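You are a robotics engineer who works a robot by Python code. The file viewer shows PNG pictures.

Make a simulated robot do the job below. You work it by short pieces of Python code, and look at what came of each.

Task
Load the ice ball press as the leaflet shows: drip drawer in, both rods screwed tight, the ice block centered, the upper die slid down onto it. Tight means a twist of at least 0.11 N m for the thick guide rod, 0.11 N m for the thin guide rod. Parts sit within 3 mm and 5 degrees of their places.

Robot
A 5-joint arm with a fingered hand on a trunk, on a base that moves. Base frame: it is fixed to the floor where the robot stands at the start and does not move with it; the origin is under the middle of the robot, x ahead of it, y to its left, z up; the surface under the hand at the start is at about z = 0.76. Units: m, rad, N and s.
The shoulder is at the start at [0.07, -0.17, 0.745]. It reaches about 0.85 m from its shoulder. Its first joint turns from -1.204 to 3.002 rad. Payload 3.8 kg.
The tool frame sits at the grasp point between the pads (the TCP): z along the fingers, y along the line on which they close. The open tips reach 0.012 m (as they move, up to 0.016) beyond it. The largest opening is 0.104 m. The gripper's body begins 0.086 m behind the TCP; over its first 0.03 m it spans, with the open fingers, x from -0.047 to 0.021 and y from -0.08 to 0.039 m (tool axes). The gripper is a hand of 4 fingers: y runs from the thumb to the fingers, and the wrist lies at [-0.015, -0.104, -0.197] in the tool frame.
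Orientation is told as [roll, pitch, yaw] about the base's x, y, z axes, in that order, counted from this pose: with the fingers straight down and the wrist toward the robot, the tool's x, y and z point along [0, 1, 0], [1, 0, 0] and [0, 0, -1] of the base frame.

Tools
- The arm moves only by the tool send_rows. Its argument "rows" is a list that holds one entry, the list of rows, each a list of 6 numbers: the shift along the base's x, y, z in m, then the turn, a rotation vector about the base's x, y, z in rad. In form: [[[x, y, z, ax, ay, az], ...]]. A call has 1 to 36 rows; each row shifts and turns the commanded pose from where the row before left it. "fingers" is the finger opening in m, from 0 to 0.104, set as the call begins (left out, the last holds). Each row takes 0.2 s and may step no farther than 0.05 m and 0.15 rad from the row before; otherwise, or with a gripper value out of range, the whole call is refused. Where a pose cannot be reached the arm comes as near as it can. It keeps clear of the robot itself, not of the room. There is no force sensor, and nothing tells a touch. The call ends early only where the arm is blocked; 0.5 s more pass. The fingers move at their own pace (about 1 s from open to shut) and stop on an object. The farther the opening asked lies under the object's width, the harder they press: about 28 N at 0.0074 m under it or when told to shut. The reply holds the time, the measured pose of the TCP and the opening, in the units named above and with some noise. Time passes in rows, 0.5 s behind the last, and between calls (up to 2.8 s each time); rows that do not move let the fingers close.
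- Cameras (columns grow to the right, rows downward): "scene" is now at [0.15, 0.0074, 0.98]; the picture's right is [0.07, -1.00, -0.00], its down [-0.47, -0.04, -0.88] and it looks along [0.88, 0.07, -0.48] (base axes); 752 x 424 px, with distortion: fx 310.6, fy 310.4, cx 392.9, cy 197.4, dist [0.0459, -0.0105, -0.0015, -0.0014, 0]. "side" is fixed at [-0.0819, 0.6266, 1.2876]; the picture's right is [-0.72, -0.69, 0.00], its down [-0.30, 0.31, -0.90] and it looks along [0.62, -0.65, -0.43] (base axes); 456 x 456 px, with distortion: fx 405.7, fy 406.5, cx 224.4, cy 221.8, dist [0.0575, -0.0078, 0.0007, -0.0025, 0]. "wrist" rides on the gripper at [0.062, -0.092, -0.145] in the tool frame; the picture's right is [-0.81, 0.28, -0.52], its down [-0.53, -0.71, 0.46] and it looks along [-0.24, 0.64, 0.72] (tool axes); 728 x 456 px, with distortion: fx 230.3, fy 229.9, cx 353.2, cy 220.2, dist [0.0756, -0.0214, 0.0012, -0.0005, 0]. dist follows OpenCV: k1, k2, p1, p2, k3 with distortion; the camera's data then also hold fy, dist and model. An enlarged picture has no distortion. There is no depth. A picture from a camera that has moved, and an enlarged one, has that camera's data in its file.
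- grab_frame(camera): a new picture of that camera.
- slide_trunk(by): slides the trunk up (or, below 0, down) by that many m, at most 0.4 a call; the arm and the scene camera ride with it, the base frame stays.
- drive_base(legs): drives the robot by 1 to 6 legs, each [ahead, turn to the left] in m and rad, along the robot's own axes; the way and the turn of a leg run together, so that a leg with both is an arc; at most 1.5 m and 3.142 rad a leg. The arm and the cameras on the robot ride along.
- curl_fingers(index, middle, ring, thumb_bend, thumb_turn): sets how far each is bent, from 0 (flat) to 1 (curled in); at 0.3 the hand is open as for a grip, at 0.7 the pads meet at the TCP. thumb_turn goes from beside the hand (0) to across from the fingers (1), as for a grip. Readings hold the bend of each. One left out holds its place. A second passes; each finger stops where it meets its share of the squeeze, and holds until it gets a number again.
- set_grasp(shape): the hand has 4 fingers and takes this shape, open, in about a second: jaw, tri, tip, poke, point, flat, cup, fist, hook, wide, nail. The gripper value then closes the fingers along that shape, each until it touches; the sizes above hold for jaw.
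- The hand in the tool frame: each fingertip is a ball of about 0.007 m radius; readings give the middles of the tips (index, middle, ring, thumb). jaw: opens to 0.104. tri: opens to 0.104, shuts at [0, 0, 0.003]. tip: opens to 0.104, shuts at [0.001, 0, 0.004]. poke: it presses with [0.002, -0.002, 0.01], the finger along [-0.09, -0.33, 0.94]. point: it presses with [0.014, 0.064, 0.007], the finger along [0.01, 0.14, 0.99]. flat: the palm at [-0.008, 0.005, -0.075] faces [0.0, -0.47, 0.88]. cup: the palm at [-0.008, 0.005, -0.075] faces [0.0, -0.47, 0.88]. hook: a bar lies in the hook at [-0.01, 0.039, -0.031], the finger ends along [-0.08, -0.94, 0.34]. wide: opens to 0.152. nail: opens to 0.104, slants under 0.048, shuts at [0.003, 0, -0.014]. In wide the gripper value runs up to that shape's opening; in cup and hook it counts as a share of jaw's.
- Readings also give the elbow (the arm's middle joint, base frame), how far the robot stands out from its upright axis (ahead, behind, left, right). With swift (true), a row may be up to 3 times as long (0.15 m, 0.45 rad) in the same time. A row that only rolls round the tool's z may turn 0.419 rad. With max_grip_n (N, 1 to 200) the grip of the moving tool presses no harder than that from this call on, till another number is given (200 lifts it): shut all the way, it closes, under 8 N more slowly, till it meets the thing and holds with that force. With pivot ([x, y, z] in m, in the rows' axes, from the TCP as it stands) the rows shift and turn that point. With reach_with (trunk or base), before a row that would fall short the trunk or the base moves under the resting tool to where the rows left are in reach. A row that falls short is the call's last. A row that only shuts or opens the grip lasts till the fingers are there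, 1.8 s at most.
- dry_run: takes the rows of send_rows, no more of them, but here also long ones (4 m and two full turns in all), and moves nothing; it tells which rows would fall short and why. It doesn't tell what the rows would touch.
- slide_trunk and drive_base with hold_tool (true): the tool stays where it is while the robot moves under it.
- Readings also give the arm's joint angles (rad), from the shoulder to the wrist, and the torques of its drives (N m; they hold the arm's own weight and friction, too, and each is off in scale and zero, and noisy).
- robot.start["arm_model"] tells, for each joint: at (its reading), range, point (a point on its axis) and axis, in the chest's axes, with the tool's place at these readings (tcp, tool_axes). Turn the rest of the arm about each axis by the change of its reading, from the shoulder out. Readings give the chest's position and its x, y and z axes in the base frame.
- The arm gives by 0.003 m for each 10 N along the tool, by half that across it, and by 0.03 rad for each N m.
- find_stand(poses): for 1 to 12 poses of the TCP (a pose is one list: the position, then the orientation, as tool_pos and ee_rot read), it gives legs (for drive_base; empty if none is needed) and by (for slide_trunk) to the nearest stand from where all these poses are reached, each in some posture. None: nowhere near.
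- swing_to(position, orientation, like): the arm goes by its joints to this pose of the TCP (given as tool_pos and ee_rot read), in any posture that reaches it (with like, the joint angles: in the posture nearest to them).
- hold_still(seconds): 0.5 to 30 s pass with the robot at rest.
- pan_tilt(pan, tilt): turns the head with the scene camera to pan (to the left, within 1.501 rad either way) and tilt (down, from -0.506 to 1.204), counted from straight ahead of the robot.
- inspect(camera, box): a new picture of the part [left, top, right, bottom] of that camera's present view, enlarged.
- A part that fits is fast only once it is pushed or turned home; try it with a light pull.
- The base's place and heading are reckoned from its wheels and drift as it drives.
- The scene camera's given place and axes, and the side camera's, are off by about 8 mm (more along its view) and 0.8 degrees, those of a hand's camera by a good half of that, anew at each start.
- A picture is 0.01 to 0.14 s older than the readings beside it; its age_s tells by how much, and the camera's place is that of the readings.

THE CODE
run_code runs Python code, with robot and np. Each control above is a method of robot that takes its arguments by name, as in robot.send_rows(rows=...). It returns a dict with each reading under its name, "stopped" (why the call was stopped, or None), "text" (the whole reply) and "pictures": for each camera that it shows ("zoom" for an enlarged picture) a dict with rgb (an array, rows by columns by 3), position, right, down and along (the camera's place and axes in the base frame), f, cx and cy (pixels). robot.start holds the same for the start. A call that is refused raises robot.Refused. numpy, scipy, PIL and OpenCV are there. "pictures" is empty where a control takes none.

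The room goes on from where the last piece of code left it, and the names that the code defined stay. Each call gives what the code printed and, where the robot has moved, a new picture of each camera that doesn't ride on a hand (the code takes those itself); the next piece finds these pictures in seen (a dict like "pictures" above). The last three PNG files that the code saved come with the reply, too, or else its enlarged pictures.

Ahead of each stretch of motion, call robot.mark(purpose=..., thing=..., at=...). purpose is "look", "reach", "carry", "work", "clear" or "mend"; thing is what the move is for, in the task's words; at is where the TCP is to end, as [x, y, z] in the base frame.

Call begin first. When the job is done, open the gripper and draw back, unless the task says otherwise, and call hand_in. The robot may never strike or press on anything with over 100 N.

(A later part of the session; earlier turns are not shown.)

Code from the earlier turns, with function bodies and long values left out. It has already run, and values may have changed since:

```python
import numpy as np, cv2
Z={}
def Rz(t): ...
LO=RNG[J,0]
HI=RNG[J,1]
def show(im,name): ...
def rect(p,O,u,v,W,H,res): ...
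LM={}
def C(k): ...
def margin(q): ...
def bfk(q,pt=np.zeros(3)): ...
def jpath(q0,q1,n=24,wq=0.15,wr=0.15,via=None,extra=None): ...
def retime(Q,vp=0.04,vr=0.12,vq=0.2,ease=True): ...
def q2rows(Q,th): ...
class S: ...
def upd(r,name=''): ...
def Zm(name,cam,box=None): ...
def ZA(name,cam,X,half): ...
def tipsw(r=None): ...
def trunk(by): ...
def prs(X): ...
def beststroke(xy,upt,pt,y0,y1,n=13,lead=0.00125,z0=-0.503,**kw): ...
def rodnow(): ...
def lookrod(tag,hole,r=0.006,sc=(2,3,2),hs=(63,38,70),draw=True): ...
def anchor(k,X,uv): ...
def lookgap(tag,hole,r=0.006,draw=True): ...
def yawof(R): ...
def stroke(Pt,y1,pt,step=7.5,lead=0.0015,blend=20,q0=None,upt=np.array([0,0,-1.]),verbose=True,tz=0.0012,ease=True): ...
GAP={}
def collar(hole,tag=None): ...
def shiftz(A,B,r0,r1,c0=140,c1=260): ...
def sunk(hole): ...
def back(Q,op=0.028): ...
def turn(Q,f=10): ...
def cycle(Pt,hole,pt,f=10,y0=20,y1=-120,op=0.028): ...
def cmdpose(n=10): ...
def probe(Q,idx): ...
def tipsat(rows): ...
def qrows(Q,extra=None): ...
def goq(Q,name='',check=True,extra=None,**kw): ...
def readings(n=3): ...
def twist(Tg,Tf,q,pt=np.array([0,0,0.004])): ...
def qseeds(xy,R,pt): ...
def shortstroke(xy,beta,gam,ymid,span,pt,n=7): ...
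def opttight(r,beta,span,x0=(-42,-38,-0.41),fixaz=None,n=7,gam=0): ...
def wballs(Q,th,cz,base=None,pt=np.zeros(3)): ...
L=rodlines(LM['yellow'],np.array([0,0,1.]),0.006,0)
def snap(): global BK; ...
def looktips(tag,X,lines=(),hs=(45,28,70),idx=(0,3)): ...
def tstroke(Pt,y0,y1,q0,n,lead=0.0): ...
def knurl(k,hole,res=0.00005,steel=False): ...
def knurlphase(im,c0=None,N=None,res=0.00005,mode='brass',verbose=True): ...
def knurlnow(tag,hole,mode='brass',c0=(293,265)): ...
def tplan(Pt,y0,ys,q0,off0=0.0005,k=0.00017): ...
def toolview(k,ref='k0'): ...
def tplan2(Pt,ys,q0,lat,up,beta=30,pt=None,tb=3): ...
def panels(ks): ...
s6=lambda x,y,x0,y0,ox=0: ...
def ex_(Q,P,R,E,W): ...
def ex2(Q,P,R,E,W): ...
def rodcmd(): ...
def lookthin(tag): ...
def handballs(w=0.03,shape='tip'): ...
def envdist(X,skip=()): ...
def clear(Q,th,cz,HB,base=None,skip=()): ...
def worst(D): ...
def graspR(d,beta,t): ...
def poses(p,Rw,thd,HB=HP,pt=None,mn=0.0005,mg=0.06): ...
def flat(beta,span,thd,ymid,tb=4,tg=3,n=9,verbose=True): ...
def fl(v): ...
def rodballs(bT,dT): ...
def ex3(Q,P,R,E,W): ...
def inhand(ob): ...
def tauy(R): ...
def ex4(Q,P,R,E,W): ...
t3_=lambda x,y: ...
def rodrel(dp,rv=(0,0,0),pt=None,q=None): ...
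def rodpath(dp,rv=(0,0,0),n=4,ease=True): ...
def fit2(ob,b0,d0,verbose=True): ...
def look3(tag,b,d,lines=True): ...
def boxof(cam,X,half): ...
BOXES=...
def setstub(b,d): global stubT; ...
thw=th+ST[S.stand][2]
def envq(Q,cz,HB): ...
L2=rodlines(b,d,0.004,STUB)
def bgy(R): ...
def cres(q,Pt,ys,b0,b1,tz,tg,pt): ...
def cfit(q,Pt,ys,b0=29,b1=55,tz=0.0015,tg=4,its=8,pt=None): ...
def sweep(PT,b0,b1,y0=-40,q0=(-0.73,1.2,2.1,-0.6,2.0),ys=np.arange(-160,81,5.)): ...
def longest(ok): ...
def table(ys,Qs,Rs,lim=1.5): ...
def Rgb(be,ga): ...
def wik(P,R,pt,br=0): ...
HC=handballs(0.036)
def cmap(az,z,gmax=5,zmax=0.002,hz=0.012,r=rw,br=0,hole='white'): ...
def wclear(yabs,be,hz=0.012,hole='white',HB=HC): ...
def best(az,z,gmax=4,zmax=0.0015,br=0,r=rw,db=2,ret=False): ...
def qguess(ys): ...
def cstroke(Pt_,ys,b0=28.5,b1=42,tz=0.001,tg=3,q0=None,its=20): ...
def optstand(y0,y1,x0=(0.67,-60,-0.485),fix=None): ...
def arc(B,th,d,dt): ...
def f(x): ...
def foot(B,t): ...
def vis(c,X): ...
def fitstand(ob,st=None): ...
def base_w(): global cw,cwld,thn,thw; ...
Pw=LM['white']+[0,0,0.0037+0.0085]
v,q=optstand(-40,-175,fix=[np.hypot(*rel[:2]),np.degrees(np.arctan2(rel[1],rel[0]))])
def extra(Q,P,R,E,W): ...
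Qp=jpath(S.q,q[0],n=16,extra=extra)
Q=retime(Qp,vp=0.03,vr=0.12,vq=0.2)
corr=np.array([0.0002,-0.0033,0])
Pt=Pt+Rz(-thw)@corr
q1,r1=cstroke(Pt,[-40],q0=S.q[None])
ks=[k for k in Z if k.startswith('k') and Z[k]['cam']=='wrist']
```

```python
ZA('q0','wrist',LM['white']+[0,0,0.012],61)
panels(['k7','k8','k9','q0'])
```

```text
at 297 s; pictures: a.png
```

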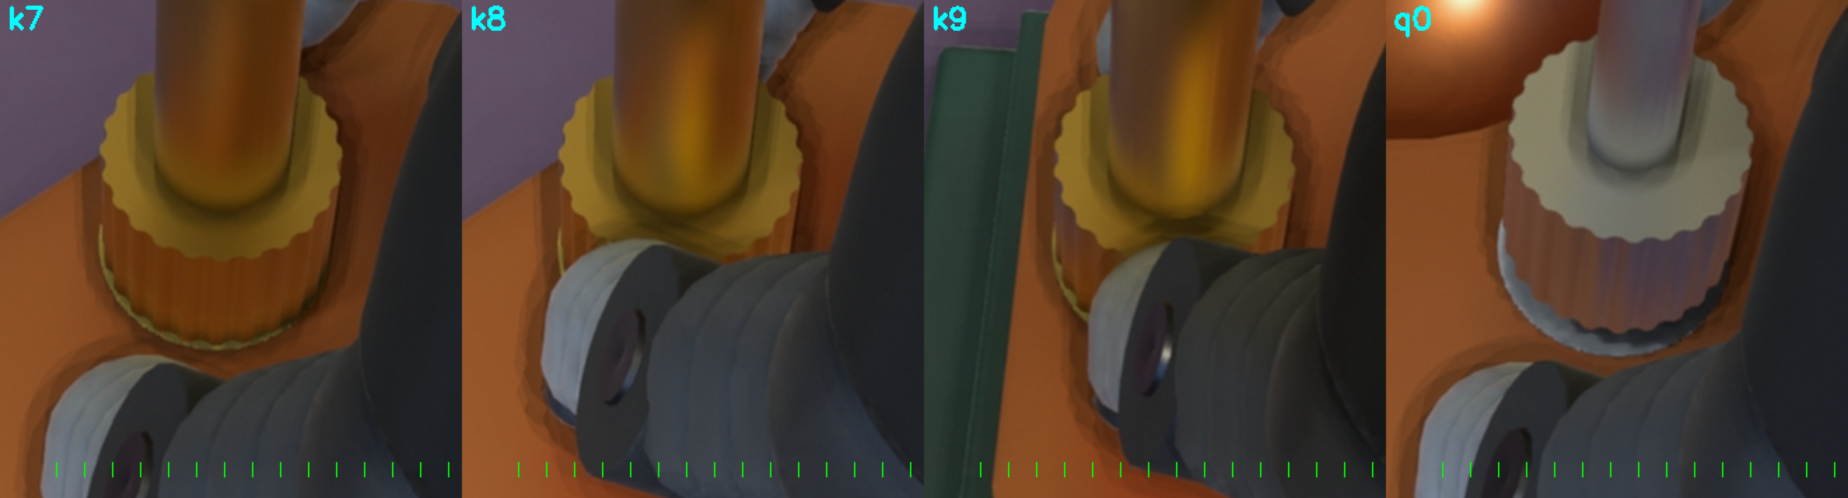

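```python
CY=[-175,-40];CC=[np.array([0.0013,-0.00125,0]),np.array([0.0013,-0.00125,0])]
def ctarget(ys,lead=0.0,y0=-40):
    ys=np.asarray(ys,float);c=np.stack([np.interp(ys,CY,np.array(CC)[:,j]) for j in range(3)],1)
    return Pt+c@Rz(thw)+np.outer((ys-y0)/360*lead,[0,0,1.])
def cpath(y0,y1,step=8.0,lead=0.0,q0=None,verbose=False,ease=True):
    n=int(np.ceil(abs(y1-y0)/step+(1 if ease else 0)));w=np.ones(n)
    if ease and n>2:w[0]=w[-1]=0.5
    ys=y0+(y1-y0)*np.cumsum(w)/w.sum();q,r=cstroke(ctarget(ys,lead),ys,its=25)
    Q=np.vstack([S.q if q0 is None else q0,q])
    if verbose:
        be,ga,ya=np.degrees(bgy(bfk(Q)[1]));print('be',be.round(1),'\nga',ga.round(1),'\nerr',np.abs(r[:,:3]*[.3,.3,1]).max(0).round(2),'dq',np.abs(np.diff(Q,axis=0)).max(0).round(2),'rot',np.linalg.norm(q2rows(Q,0)[:,3:],axis=1).max().round(3),'margin',min(margin(x) for x in Q).round(2))
    return Q
q1=cstroke(ctarget([-40]),[-40],q0=S.q[None])[0][0]
Qd=cpath(-40,-175,lead=0.00125,q0=q1,verbose=True)
goq(np.array([S.q,q1]),'centre')
robot.mark(purpose='work',thing='thin guide rod, screw in',at=[0.4627,0.0043,0.842])
upd(robot.send_rows(rows=[[[0.]*6]],fingers=0.0,max_grip_n=12.),'grip');print(np.array(S.r['fingertips'])[[0,3]].ravel())
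ZA('q1','wrist',LM['white']+[0,0,0.012],61)
goq(Qd[:10],'stroke');print(np.array(S.r['fingertips'])[[0,3]].ravel());ZA('q2','wrist',LM['white']+[0,0,0.012],61)
collar('white');print('sunk',sunk('white'))
panels(['q0','q1','q2'])
```

```text
be [28.5 30.6 28.5 28.4 28.3 28.4 29.4 31.4 32.6 33.1 32.8 31.8 30.4 28.8 28.5 28.5 28.4 28.4 28.4] 
ga [-2.5 -0.4  2.6  4.1  3.7  1.6  0.   0.   0.   0.   0.   0.   0.   0.   0.6  1.2  1.6  1.8  1.8] 
err [0.01 0.   0.13] dq [0.1  0.07 0.1  0.2  0.16] rot 0.152 margin 0.08
t 297.4 tcp [0.4585 0.0067 0.8409] rpy [28.4 -2.6 46.1] open 0.0346 | cz 1.3125 (1.3110) th 85.97 | meas-cmd [-0.8  1.7 -0.8] [ 0.05 -0.14  0.14] dq [ 0.001  0.004  0.005 -0.004  0.   ] tau [ 0.77 11.49 -1.04  0.29  0.07]
[-0.0001  0.0155  0.0035 -0.0001 -0.0148  0.0025]
Traceback (most recent call last):
  File "code191", line 20, in <module>
    goq(Qd[:10],'stroke');print(np.array(S.r['fingertips'])[[0,3]].ravel());ZA('q2','wrist',LM['white']+[0,0,0.012],61)
    ~~~^^^^^^^^^^^^^^^^^^
  File "code77", line 16, in goq
    r=upd(robot.send_rows(rows=[part.tolist()],**kw),name);S.off=0.0;S.rest=rest
          ~~~~~~~~~~~~~~~^^^^^^^^^^^^^^^^^^^^^^^^^^^
Refused: row 2 steps farther than a row can; nothing moved
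at 299 s; pictures: scene, side, 1157_zoom.png
```

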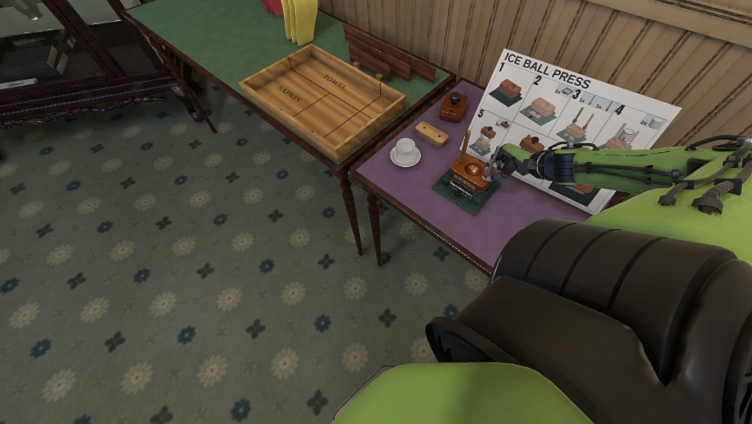

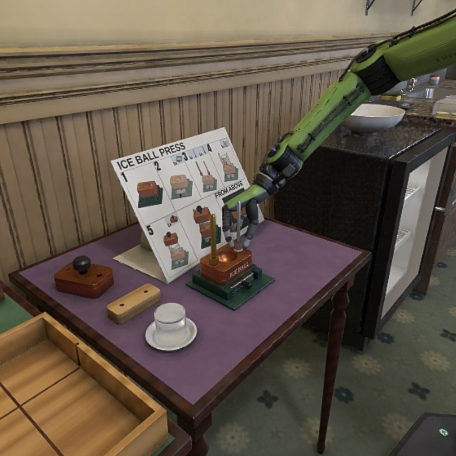

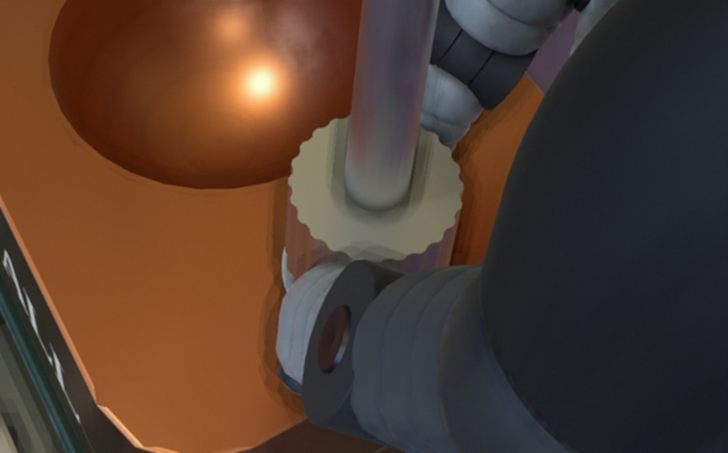

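```python
def cres(q,Pt,ys,b0,b1,tz,tg,pt):
    P,R,_,_,_=bfk(q,pt);be,ga,ya=bgy(R);be=np.degrees(be)
    return np.c_[(P-Pt)/[0.0003,0.0003,tz],np.degrees(ga)/tg,np.degrees((ya-ys+np.pi)%(2*np.pi)-np.pi)/0.5,np.logaddexp(0,(b0-be)*1.2)/1.0,(be-30)/8,
                 (np.maximum(0,LO+0.06-q)+np.maximum(0,q-HI+0.06))/0.01]
Qd=cpath(-40,-175,step=7.3,lead=0.00125,verbose=True)
assert np.linalg.norm(q2rows(Qd,0)[:,3:],axis=1).max()<0.149
goq(Qd[:11],'stroke');print(np.array(S.r['fingertips'])[[0,3]].ravel());ZA('q2','wrist',LM['white']+[0,0,0.012],61)
collar('white');print('sunk',sunk('white'))
panels(['q0','q1','q2'])
```

```text
be [28.5 30.5 29.6 28.9 28.5 28.6 29.1 30.2 31.5 32.4 32.6 32.3 31.6 30.7 30.  29.6 29.4 29.2 29.1 29.  29. ] 
ga [-2.5 -0.6  2.5  4.1  4.3  3.   1.2  0.1 -0.2 -0.4 -0.4 -0.4 -0.3 -0.1  0.3  0.9  1.4  1.9  2.1  2.2  2.2] 
err [0.01 0.   0.14] dq [0.08 0.06 0.09 0.17 0.15] rot 0.135 margin 0.09
t 301.4 tcp [0.4558 0.0057 0.8415] rpy [ 32.4  -0.6 -21.5] open 0.013 | cz 1.3125 (1.3108) th 85.97 | meas-cmd [-1.6  1.1  0.3] [-0.24 -0.11 -0.01] dq [ 0.005 -0.003  0.007 -0.01  -0.007] tau [ 0.88 10.65  1.67 -0.33  0.11]
[ 0.0011  0.0149  0.004   0.0011 -0.0154  0.0034]
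sunk 0.39
at 301 s; pictures: scene, side, a.png
```

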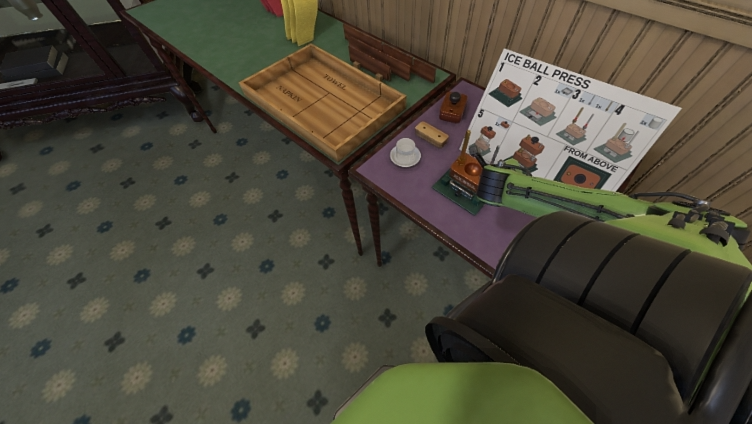

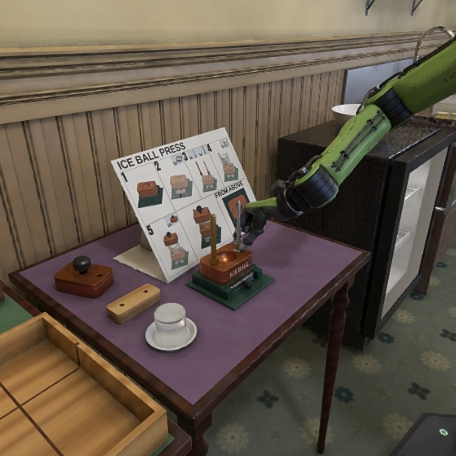

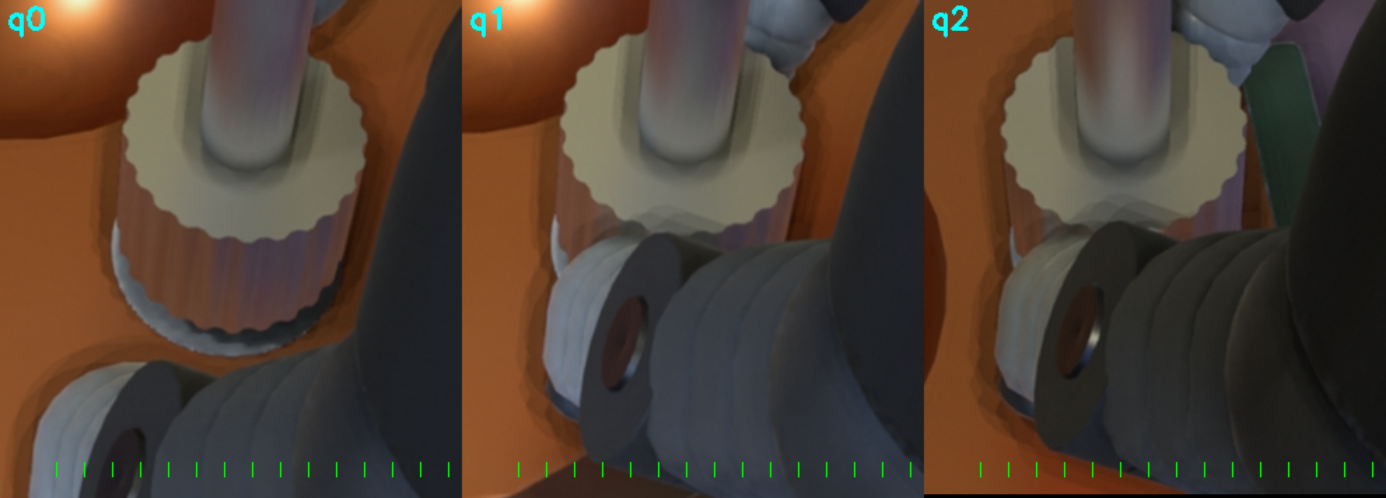

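```python
goq(Qd[10:],'stroke');print(np.array(S.r['fingertips'])[[0,3]].ravel());ZA('q3','wrist',LM['white']+[0,0,0.012],61)
panels(['q1','q2','q3'])
def tipz(tag='tz'):
    """height of the thin rod's top from the side camera"""
    k=tag;Zm(k,'side',BOXES['sd2']);p=C(k);c=LM['white'];d_=c-p['position'];u=np.cross(d_,[0,0,1.]);u/=np.linalg.norm(u)
    return rect(p,np.array([c[0],c[1],0.925])-u*0.01,u,np.array([0,0,1.]),0.02,0.03,0.0001)[0]
def tipz_of(k):
    p=C(k);c=LM['white'];d_=c-p['position'];u=np.cross(d_,[0,0,1.]);u/=np.linalg.norm(u)
    return rect(p,np.array([c[0],c[1],0.925])-u*0.01,u,np.array([0,0,1.]),0.02,0.03,0.0001)[0]
TZ=[tipz_of('n14_sd2'),tipz()]
show(np.hstack(TZ+[cv2.resize(collar('white'),None,fx=0.6,fy=0.6)]),'b.png')
show(cv2.resize(Z['tz']['rgb'],None,fx=2,fy=2),'c.png')
```

```text
t 303.6 tcp [0.4549 0.0101 0.8412] rpy [ 28.8   2.2 -88.6] open 0.0121 | cz 1.3125 (1.3120) th 85.97 | meas-cmd [-1.4  3.6  0.1] [0.01 0.25 0.4 ] dq [ 0.003 -0.001  0.006 -0.004 -0.008] tau [ 6.45 10.78  2.19 -0.62  0.18]
[ 0.0008  0.0139  0.0043  0.0002 -0.015   0.0035]
at 304 s; pictures: scene, side, a.png, b.png, c.png
```

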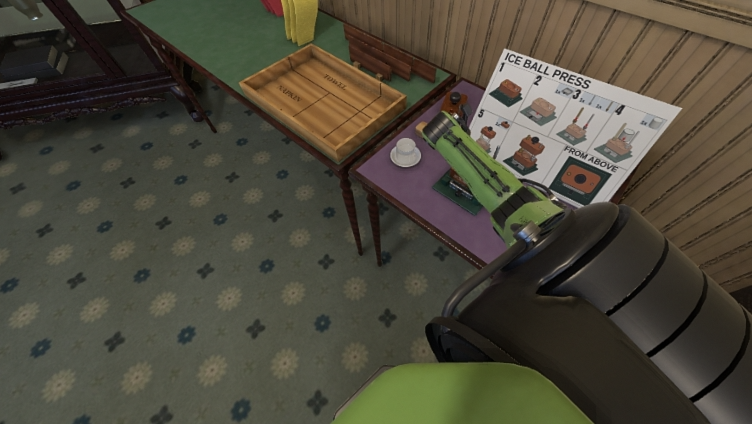

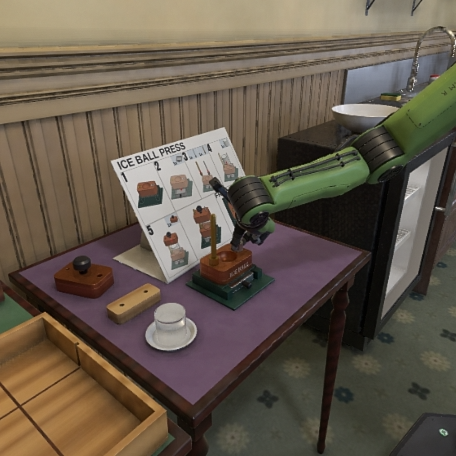

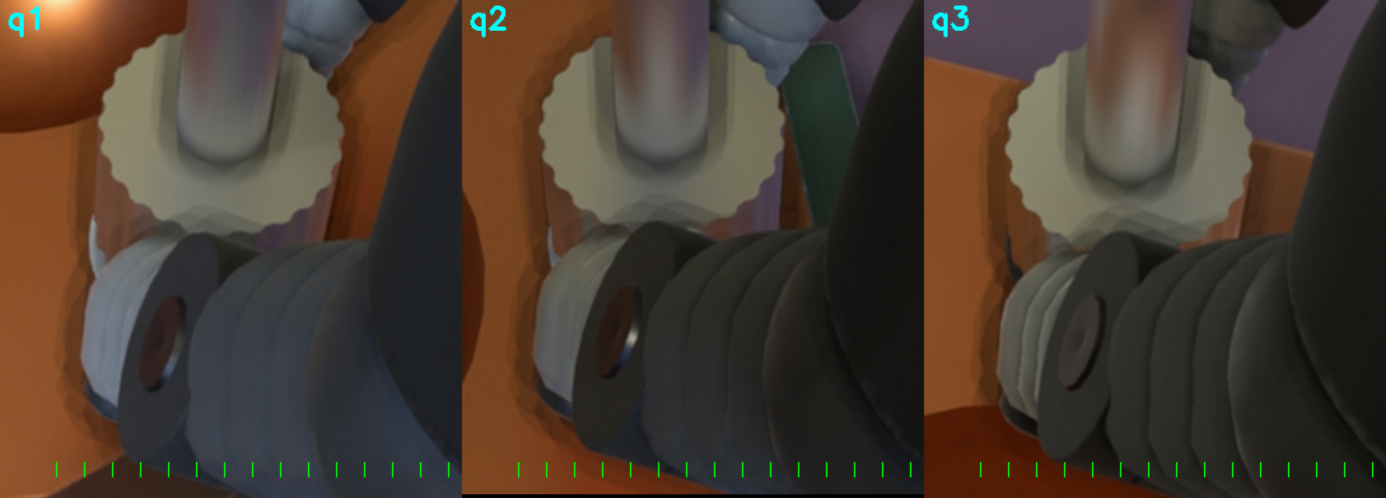

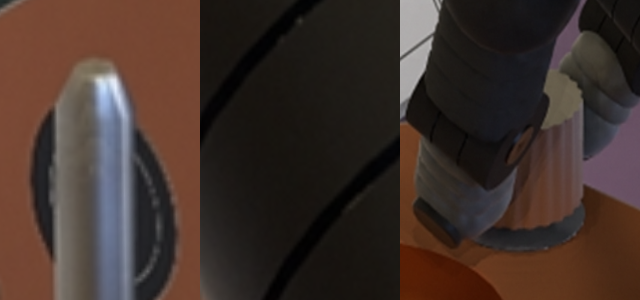

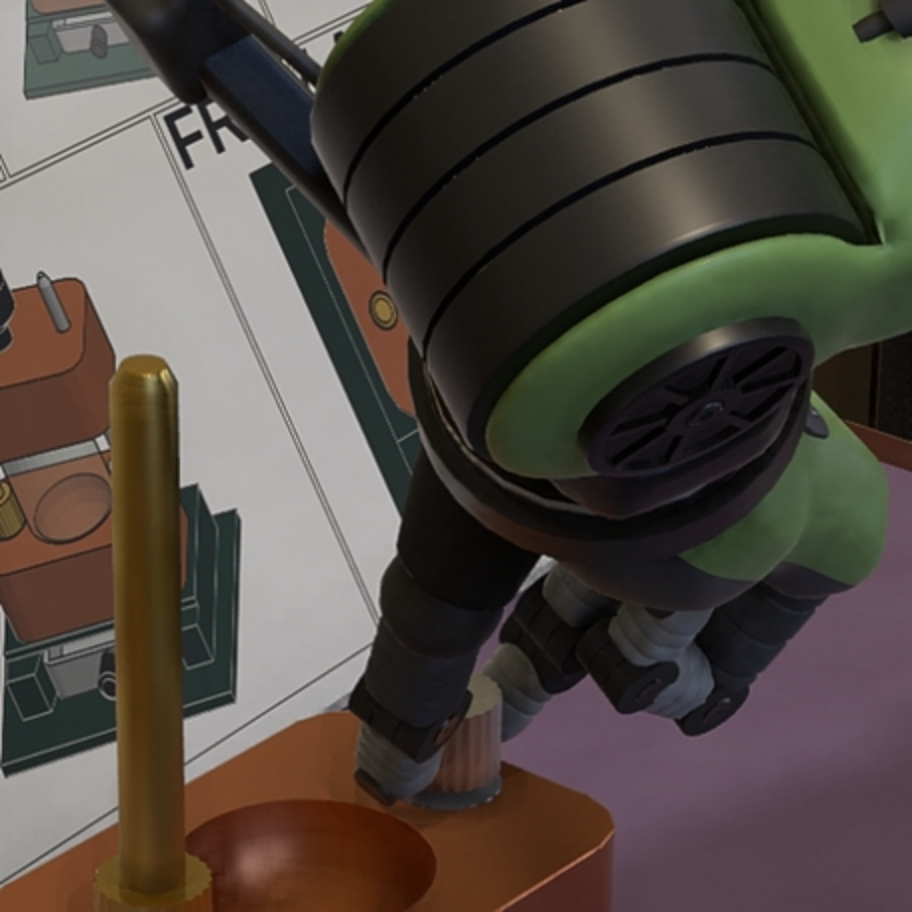

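```python
CY=[-175,-107,-40];CC=[np.array([0.0022,-0.0021,0]),np.array([0.0019,-0.0004,0]),np.array([0.0013,-0.00125,0])]
def tipdrop():
    A,B=TZ[0],tipz();TZ.append(B)
    a=A[:,75:115].astype(np.float32).mean(1);b=B[:,75:115].astype(np.float32).mean(1)
    f=lambda x:(lambda y:y[:,2]/y[:,0])(cv2.GaussianBlur(x,(1,0),sigmaX=0.01,sigmaY=1.5))
    e=lambda y:(lambda i:i-1+(0.72-y[i-1])/(y[i]-y[i-1]))(int(np.argmax(y[35:]>0.72))+35)
    return round(0.1*(e(f(b))-e(f(a))),2)
def cback(y0=-175,y1=-40,op=0.036):
    Q=cpath(y0,y1,step=7.6);assert np.linalg.norm(q2rows(Q,0)[:,3:],axis=1).max()<0.149
    goq(np.vstack([Q[:1],Q[:1],Q]),'back',fingers=op)
def cturn(y0=-40,y1=-175,f=12.,tag=None):
    Q=cpath(y0,y1,step=7.6,lead=0.00125);assert np.linalg.norm(q2rows(Q,0)[:,3:],axis=1).max()<0.149
    upd(robot.send_rows(rows=[[[0.]*6]],fingers=0.0,max_grip_n=float(f)),'grip');print('   grip',np.array(S.r['fingertips'])[[0,3]].ravel())
    goq(Q,'stroke');print('   end ',np.array(S.r['fingertips'])[[0,3]].ravel())
    if tag:ZA(tag,'wrist',LM['white']+[0,0,0.012],61)
cback();ZA('q4','wrist',LM['white']+[0,0,0.012],61);print('drop',tipdrop());collar('white');print('sunk',sunk('white'))
cturn(tag='q5')
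panels(['q0','q4','q3','q5']);show(cv2.resize(np.hstack([TZ[0],TZ[-1]]),None,fx=2,fy=2),'b.png')
```

```text
t 309.0 tcp [0.4585 0.0078 0.8411] rpy [29.8 -2.7 46.1] open 0.036 | cz 1.3125 (1.3112) th 85.97 | meas-cmd [-1.   2.4 -0.5] [ 0.01 -0.03  0.2 ] dq [-0.002  0.005  0.009 -0.006  0.002] tau [ 0.83 11.54 -1.09  0.24  0.04]
drop -0.91
sunk 0.63
   grip [ 0.0013  0.0172  0.0045  0.0001 -0.0139  0.0025]
t 314.9 tcp [0.4552 0.0094 0.8404] rpy [ 28.8   2.  -88.8] open 0.0142 | cz 1.3125 (1.3118) th 85.97 | meas-cmd [-2.3  3.4 -0.7] [-0.12  0.28  0.23] dq [ 0.005 -0.003  0.006 -0.009 -0.006] tau [ 6.15 11.33  1.46 -1.1   0.21]
   end  [ 0.0004  0.0145  0.0047  0.0009 -0.0161  0.0037]
at 315 s; pictures: scene, side, a.png, b.png
```

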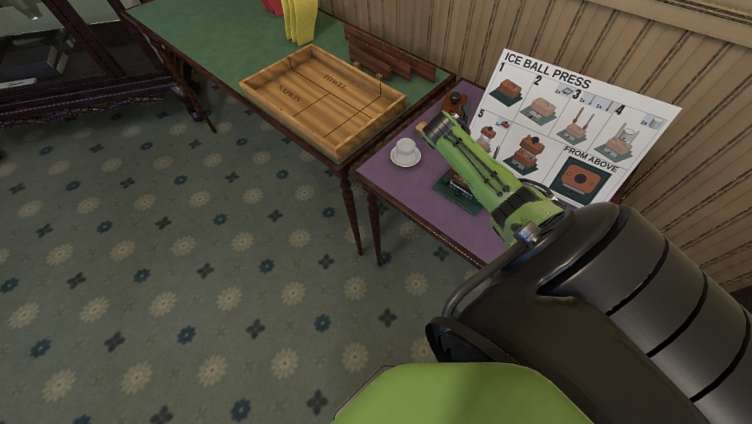

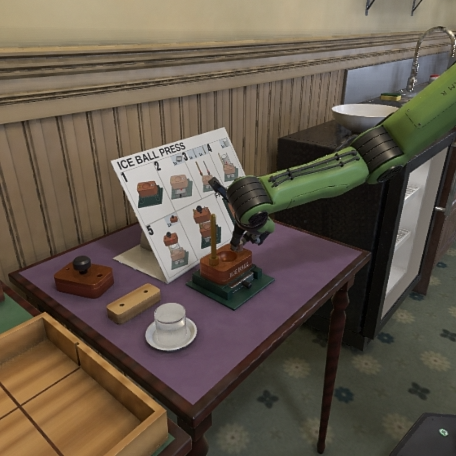

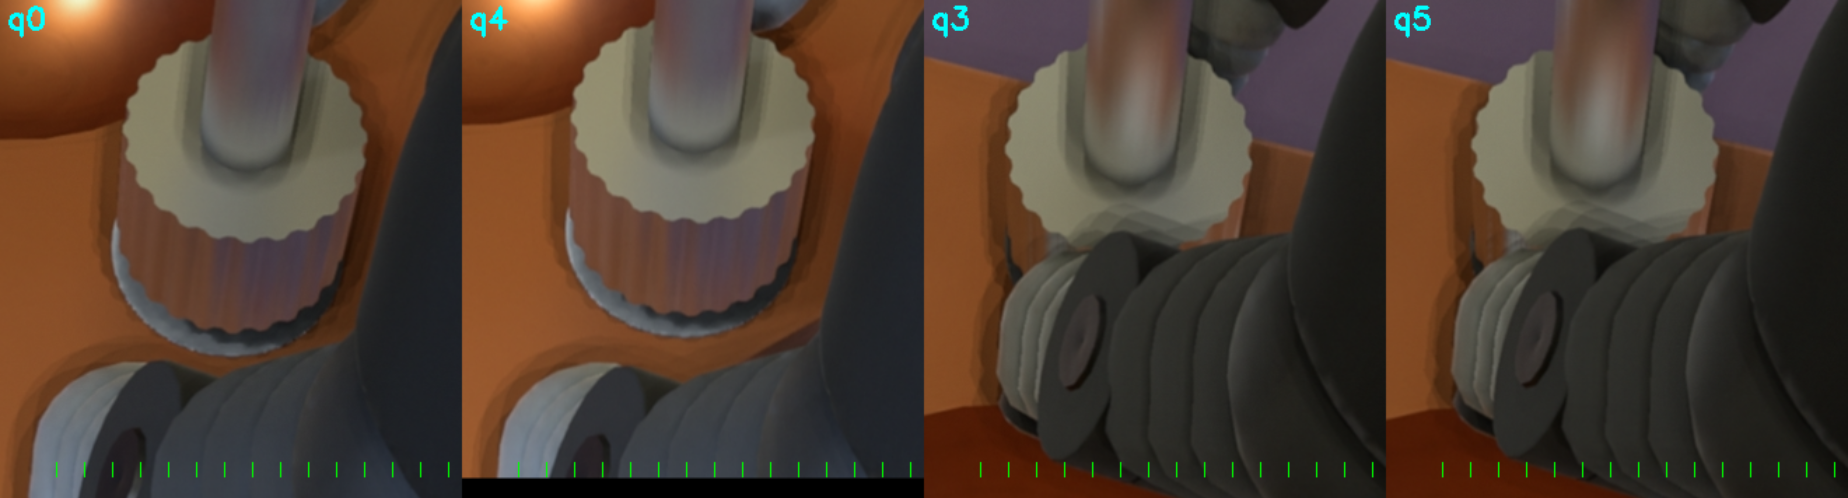

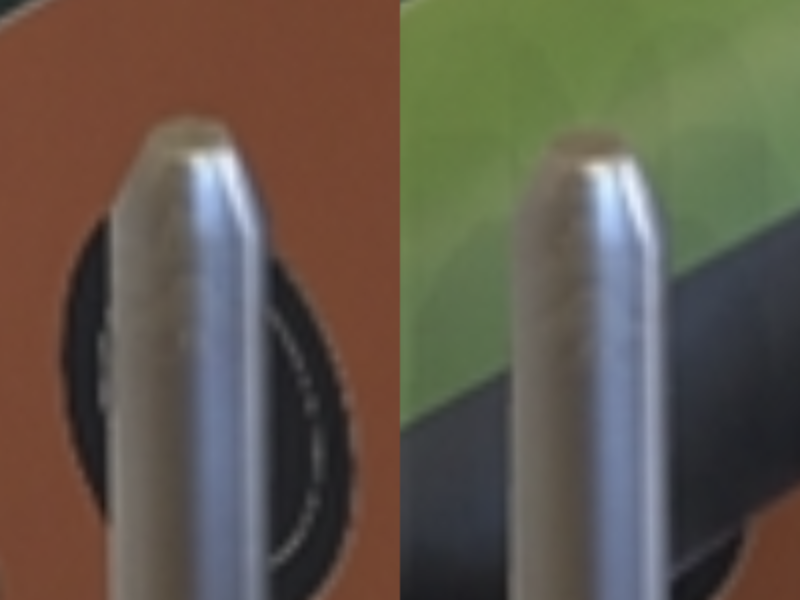

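```python
CC[2]=np.array([0.0025,-0.0008,0])
def tipedge(A):
    y=cv2.GaussianBlur(A[:,99:111].astype(np.float32),(0,0),1).mean(1)[:,2];g=np.gradient(y);i=int(np.argmax(g[55:140]))+55
    return 0.1*(i+0.5*(g[i-1]-g[i+1])/(g[i-1]-2*g[i]+g[i+1]))
def tipdrop():
    TZ.append(tipz());return round(float(tipedge(TZ[-1])-tipedge(TZ[0])),2)
print([round(tipedge(t)-tipedge(TZ[0]),2) for t in TZ])
for i in range(4):
    cback();ZA('q6_%d'%i,'wrist',LM['white']+[0,0,0.012],61);dz=tipdrop();collar('white');print('drop',dz,'sunk',sunk('white'))
    if dz>2.9:break
    cturn(tag='q7_%d'%i)
    t=np.array(S.r['fingertips'])
    if abs(t[3,0]-t[0,0])>0.004 or S.r['opening']<0.010:print('check');break
panels(['q6_0','q6_%d'%i,'q7_0','q7_%d'%i]);show(cv2.resize(np.hstack([TZ[0]]+TZ[-4:]),None,fx=1.8,fy=1.8),'b.png')
```

```text
[np.float32(0.0), np.float32(4.64), np.float32(0.66)]
t 320.4 tcp [0.4593 0.0075 0.8409] rpy [30.  -3.2 46.4] open 0.0368 | cz 1.3125 (1.3122) th 85.97 | meas-cmd [-1.5  1.4 -0.8] [0.29 0.01 0.45] dq [ 0.002  0.002  0.001  0.005 -0.001] tau [ 0.13 12.45 -0.82  0.15  0.14]
drop 1.07 sunk 1.04
   grip [ 0.001   0.0157  0.0036 -0.0005 -0.0163  0.0022]
t 326.3 tcp [0.4566 0.0085 0.8401] rpy [ 28.8   2.2 -89.2] open 0.0184 | cz 1.3125 (1.3134) th 85.97 | meas-cmd [-1.   2.5 -1. ] [ 0.06  0.28 -0.11] dq [ 0.007 -0.003 -0.003 -0.003 -0.001] tau [ 6.5  11.53  1.99 -0.97  0.23]
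   end  [ 0.0012  0.0126  0.0035 -0.0005 -0.0163  0.0022]
t 331.7 tcp [0.4601 0.0067 0.8417] rpy [29.6 -3.  45.9] open 0.0352 | cz 1.3125 (1.3116) th 85.97 | meas-cmd [-0.9  0.6  0. ] [-0.03 -0.16 -0.03] dq [-0.002  0.004  0.009 -0.011  0.001] tau [ 0.46 11.66 -1.03  0.25  0.05]
drop 1.46 sunk 1.45
   grip [ 0.0006  0.0161  0.0043  0.0002 -0.015   0.0029]
t 337.5 tcp [0.455  0.0086 0.841 ] rpy [ 28.9   2.3 -88.9] open 0.0129 | cz 1.3125 (1.3115) th 85.97 | meas-cmd [-2.6  2.5 -0.1] [0.17 0.11 0.11] dq [ 0.001 -0.003  0.011 -0.009  0.001] tau [ 6.1  11.11  1.48 -1.26  0.22]
   end  [ 0.0002  0.0135  0.0043  0.0006 -0.0164  0.0038]
t 343.0 tcp [0.4589 0.0082 0.8413] rpy [29.8 -2.8 46.2] open 0.0351 | cz 1.3125 (1.3106) th 85.97 | meas-cmd [-2.   2.1 -0.4] [-0.07  0.12  0.26] dq [-0.005  0.009  0.009 -0.006  0.006] tau [ 0.25 11.35 -0.8   0.16  0.08]
drop 1.9 sunk 1.88
   grip [ 0.0009  0.0155  0.0037  0.     -0.0154  0.0027]
t 348.8 tcp [0.4535 0.009  0.8405] rpy [ 29.    2.2 -88.7] open 0.0155 | cz 1.3125 (1.3126) th 85.97 | meas-cmd [-4.1  2.9 -0.6] [0.12 0.05 0.34] dq [ 0.001 -0.005  0.008 -0.003 -0.001] tau [ 7.01 13.63  1.85 -0.54  0.33]
   end  [ 0.      0.014   0.0047 -0.0008 -0.0146  0.0027]
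t 354.2 tcp [0.46   0.0079 0.8411] rpy [29.7 -2.9 46.2] open 0.0364 | cz 1.3125 (1.3105) th 85.97 | meas-cmd [-0.9  1.8 -0.6] [-0.07  0.04  0.32] dq [-0.003  0.009  0.008 -0.002  0.004] tau [ 0.49 11.4  -1.13  0.24  0.02]
drop 2.32 sunk 2.32
   grip [ 0.0004  0.0146  0.0036 -0.0003 -0.0152  0.0029]
t 359.8 tcp [0.4568 0.0093 0.8413] rpy [ 29.    2.1 -88.9] open 0.0144 | cz 1.3125 (1.3109) th 85.97 | meas-cmd [-0.7  3.1  0.2] [0.   0.05 0.17] dq [ 0.001 -0.001  0.011 -0.01   0.001] tau [ 7.53 12.2   2.23 -0.81  0.29]
   end  [ 0.0008  0.0126  0.0037 -0.0001 -0.0161  0.0025]
at 360 s; pictures: scene, side, a.png, b.png
```

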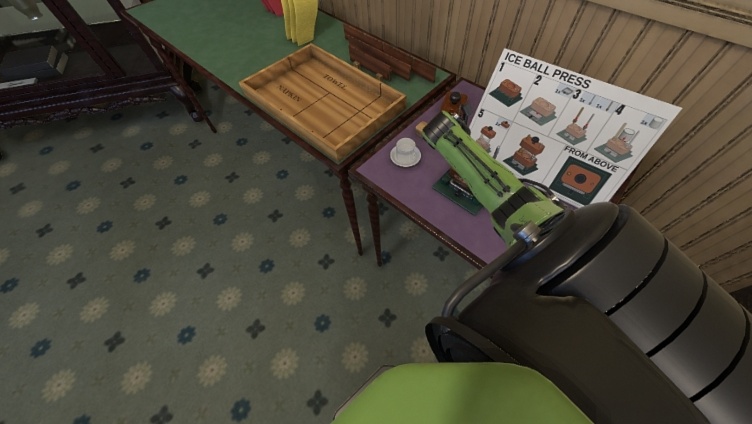

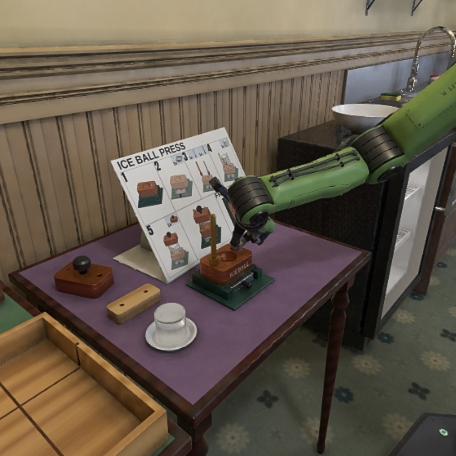

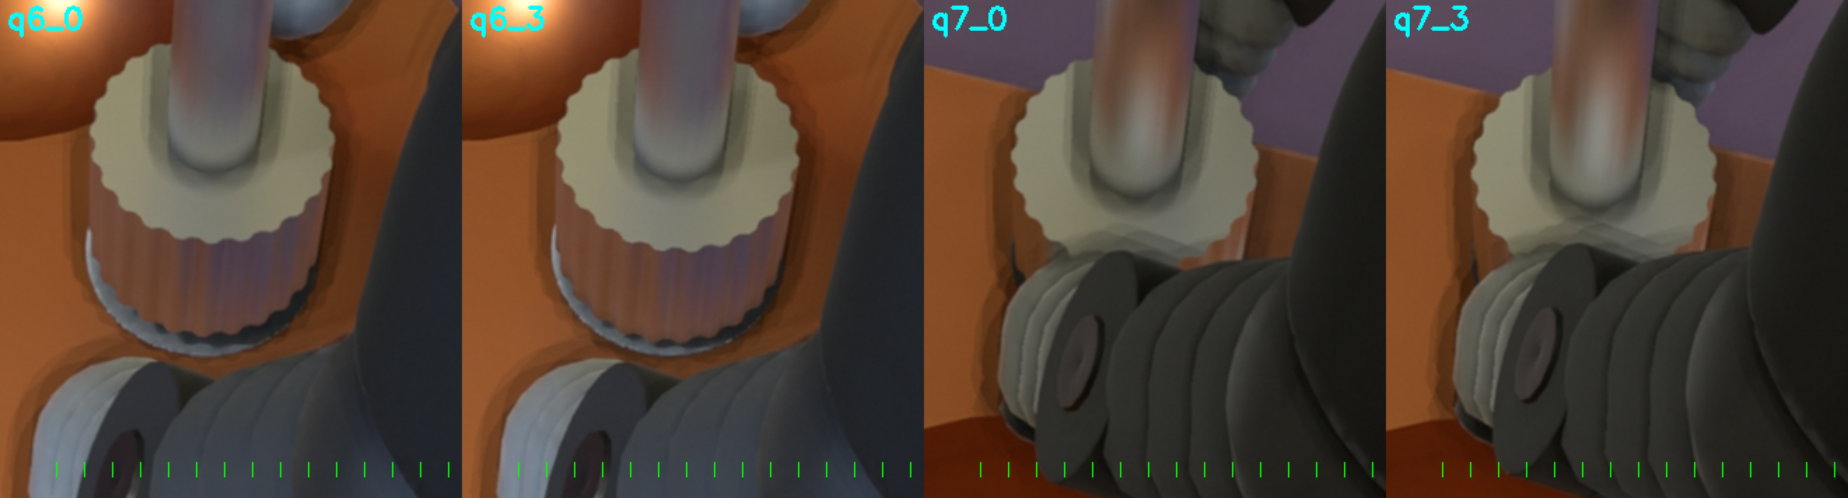

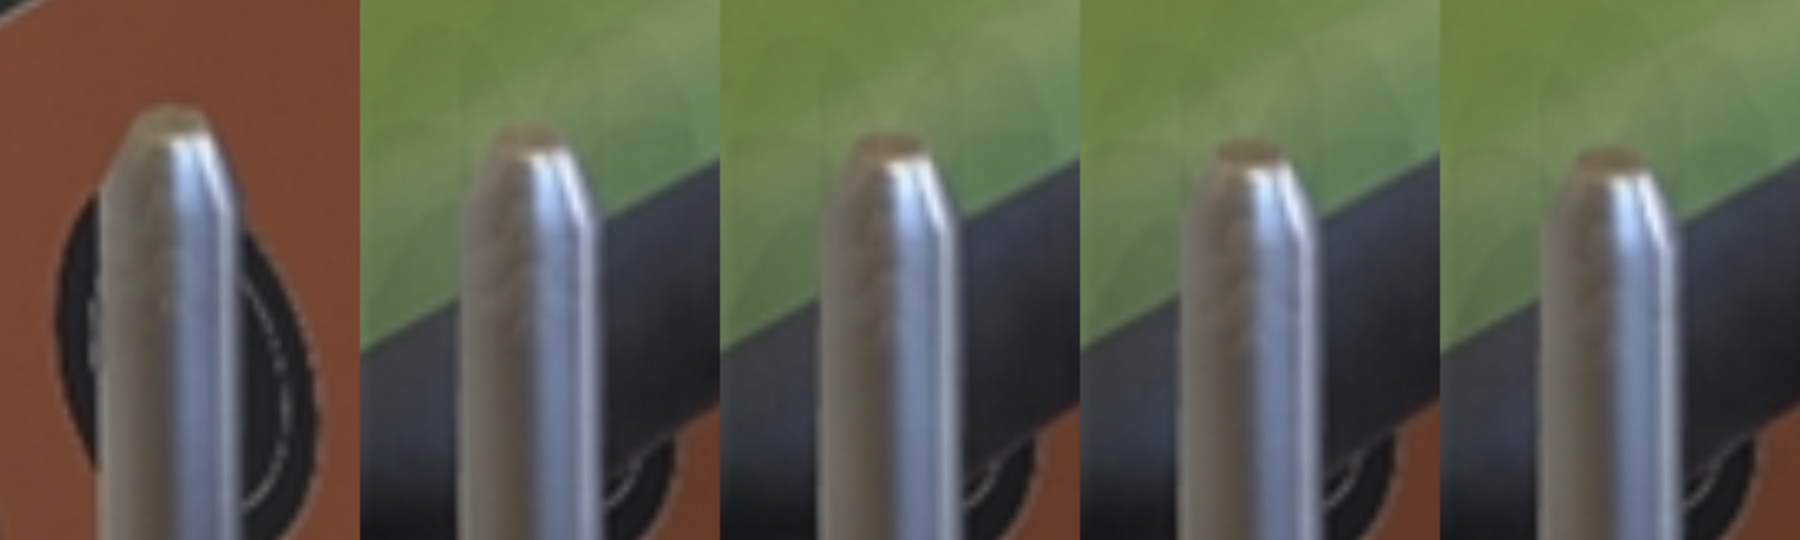

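```python
print('yellow',[round(shiftz(GAP['yellow'][0],g,150,250),2) for g in GAP['yellow']])
CC[0]=np.array([0.0026,-0.0009,0])
cback();print('drop',tipdrop());collar('white');print('sunk',sunk('white'))
cturn(tag='q8')
t=np.array(S.r['fingertips'])
cback();ZA('q9','wrist',LM['white']+[0,0,0.012],61);print('drop',tipdrop());collar('white');print('sunk',sunk('white'))
panels(['k7','q9','q7_3','q8']);show(cv2.resize(np.hstack([GAP['yellow'][-1],GAP['white'][-1]]),None,fx=2,fy=2),'b.png')
```

```text
yellow [np.float64(0.0), np.float64(0.03), np.float64(0.44), np.float64(0.91), np.float64(1.34), np.float64(1.83), np.float64(2.3), np.float64(2.73), np.float64(3.15), np.float64(3.31), np.float64(3.34)]
t 365.5 tcp [0.4601 0.008  0.8415] rpy [29.6 -2.9 46.2] open 0.0373 | cz 1.3125 (1.3106) th 85.97 | meas-cmd [-0.7  1.8 -0.2] [-0.15 -0.04  0.31] dq [-0.003  0.009  0.008 -0.004  0.006] tau [ 0.59 11.75 -1.07  0.16  0.11]
drop 2.71
sunk 2.81
   grip [-0.0003  0.0148  0.0039 -0.0004 -0.016   0.0023]
t 371.7 tcp [0.4563 0.0092 0.8402] rpy [ 28.9   2.2 -89.2] open 0.0148 | cz 1.3125 (1.3099) th 85.97 | meas-cmd [-1.6  1.7 -0.9] [-0.04  0.07 -0.12] dq [ 0.003 -0.     0.007 -0.01   0.001] tau [ 8.08 12.93  2.16 -0.23  0.29]
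   end  [ 0.0006  0.0125  0.0039 -0.0002 -0.0165  0.0029]
t 377.2 tcp [0.4592 0.0081 0.8407] rpy [29.9 -2.9 46.3] open 0.0354 | cz 1.3125 (1.3101) th 85.97 | meas-cmd [-1.6  1.8 -1. ] [0.01 0.12 0.38] dq [-0.002  0.008  0.006  0.     0.004] tau [-0.16 11.84 -1.11  0.27  0.11]
drop 3.11
sunk 3.23
at 377 s; pictures: scene, side, a.png, b.png
```

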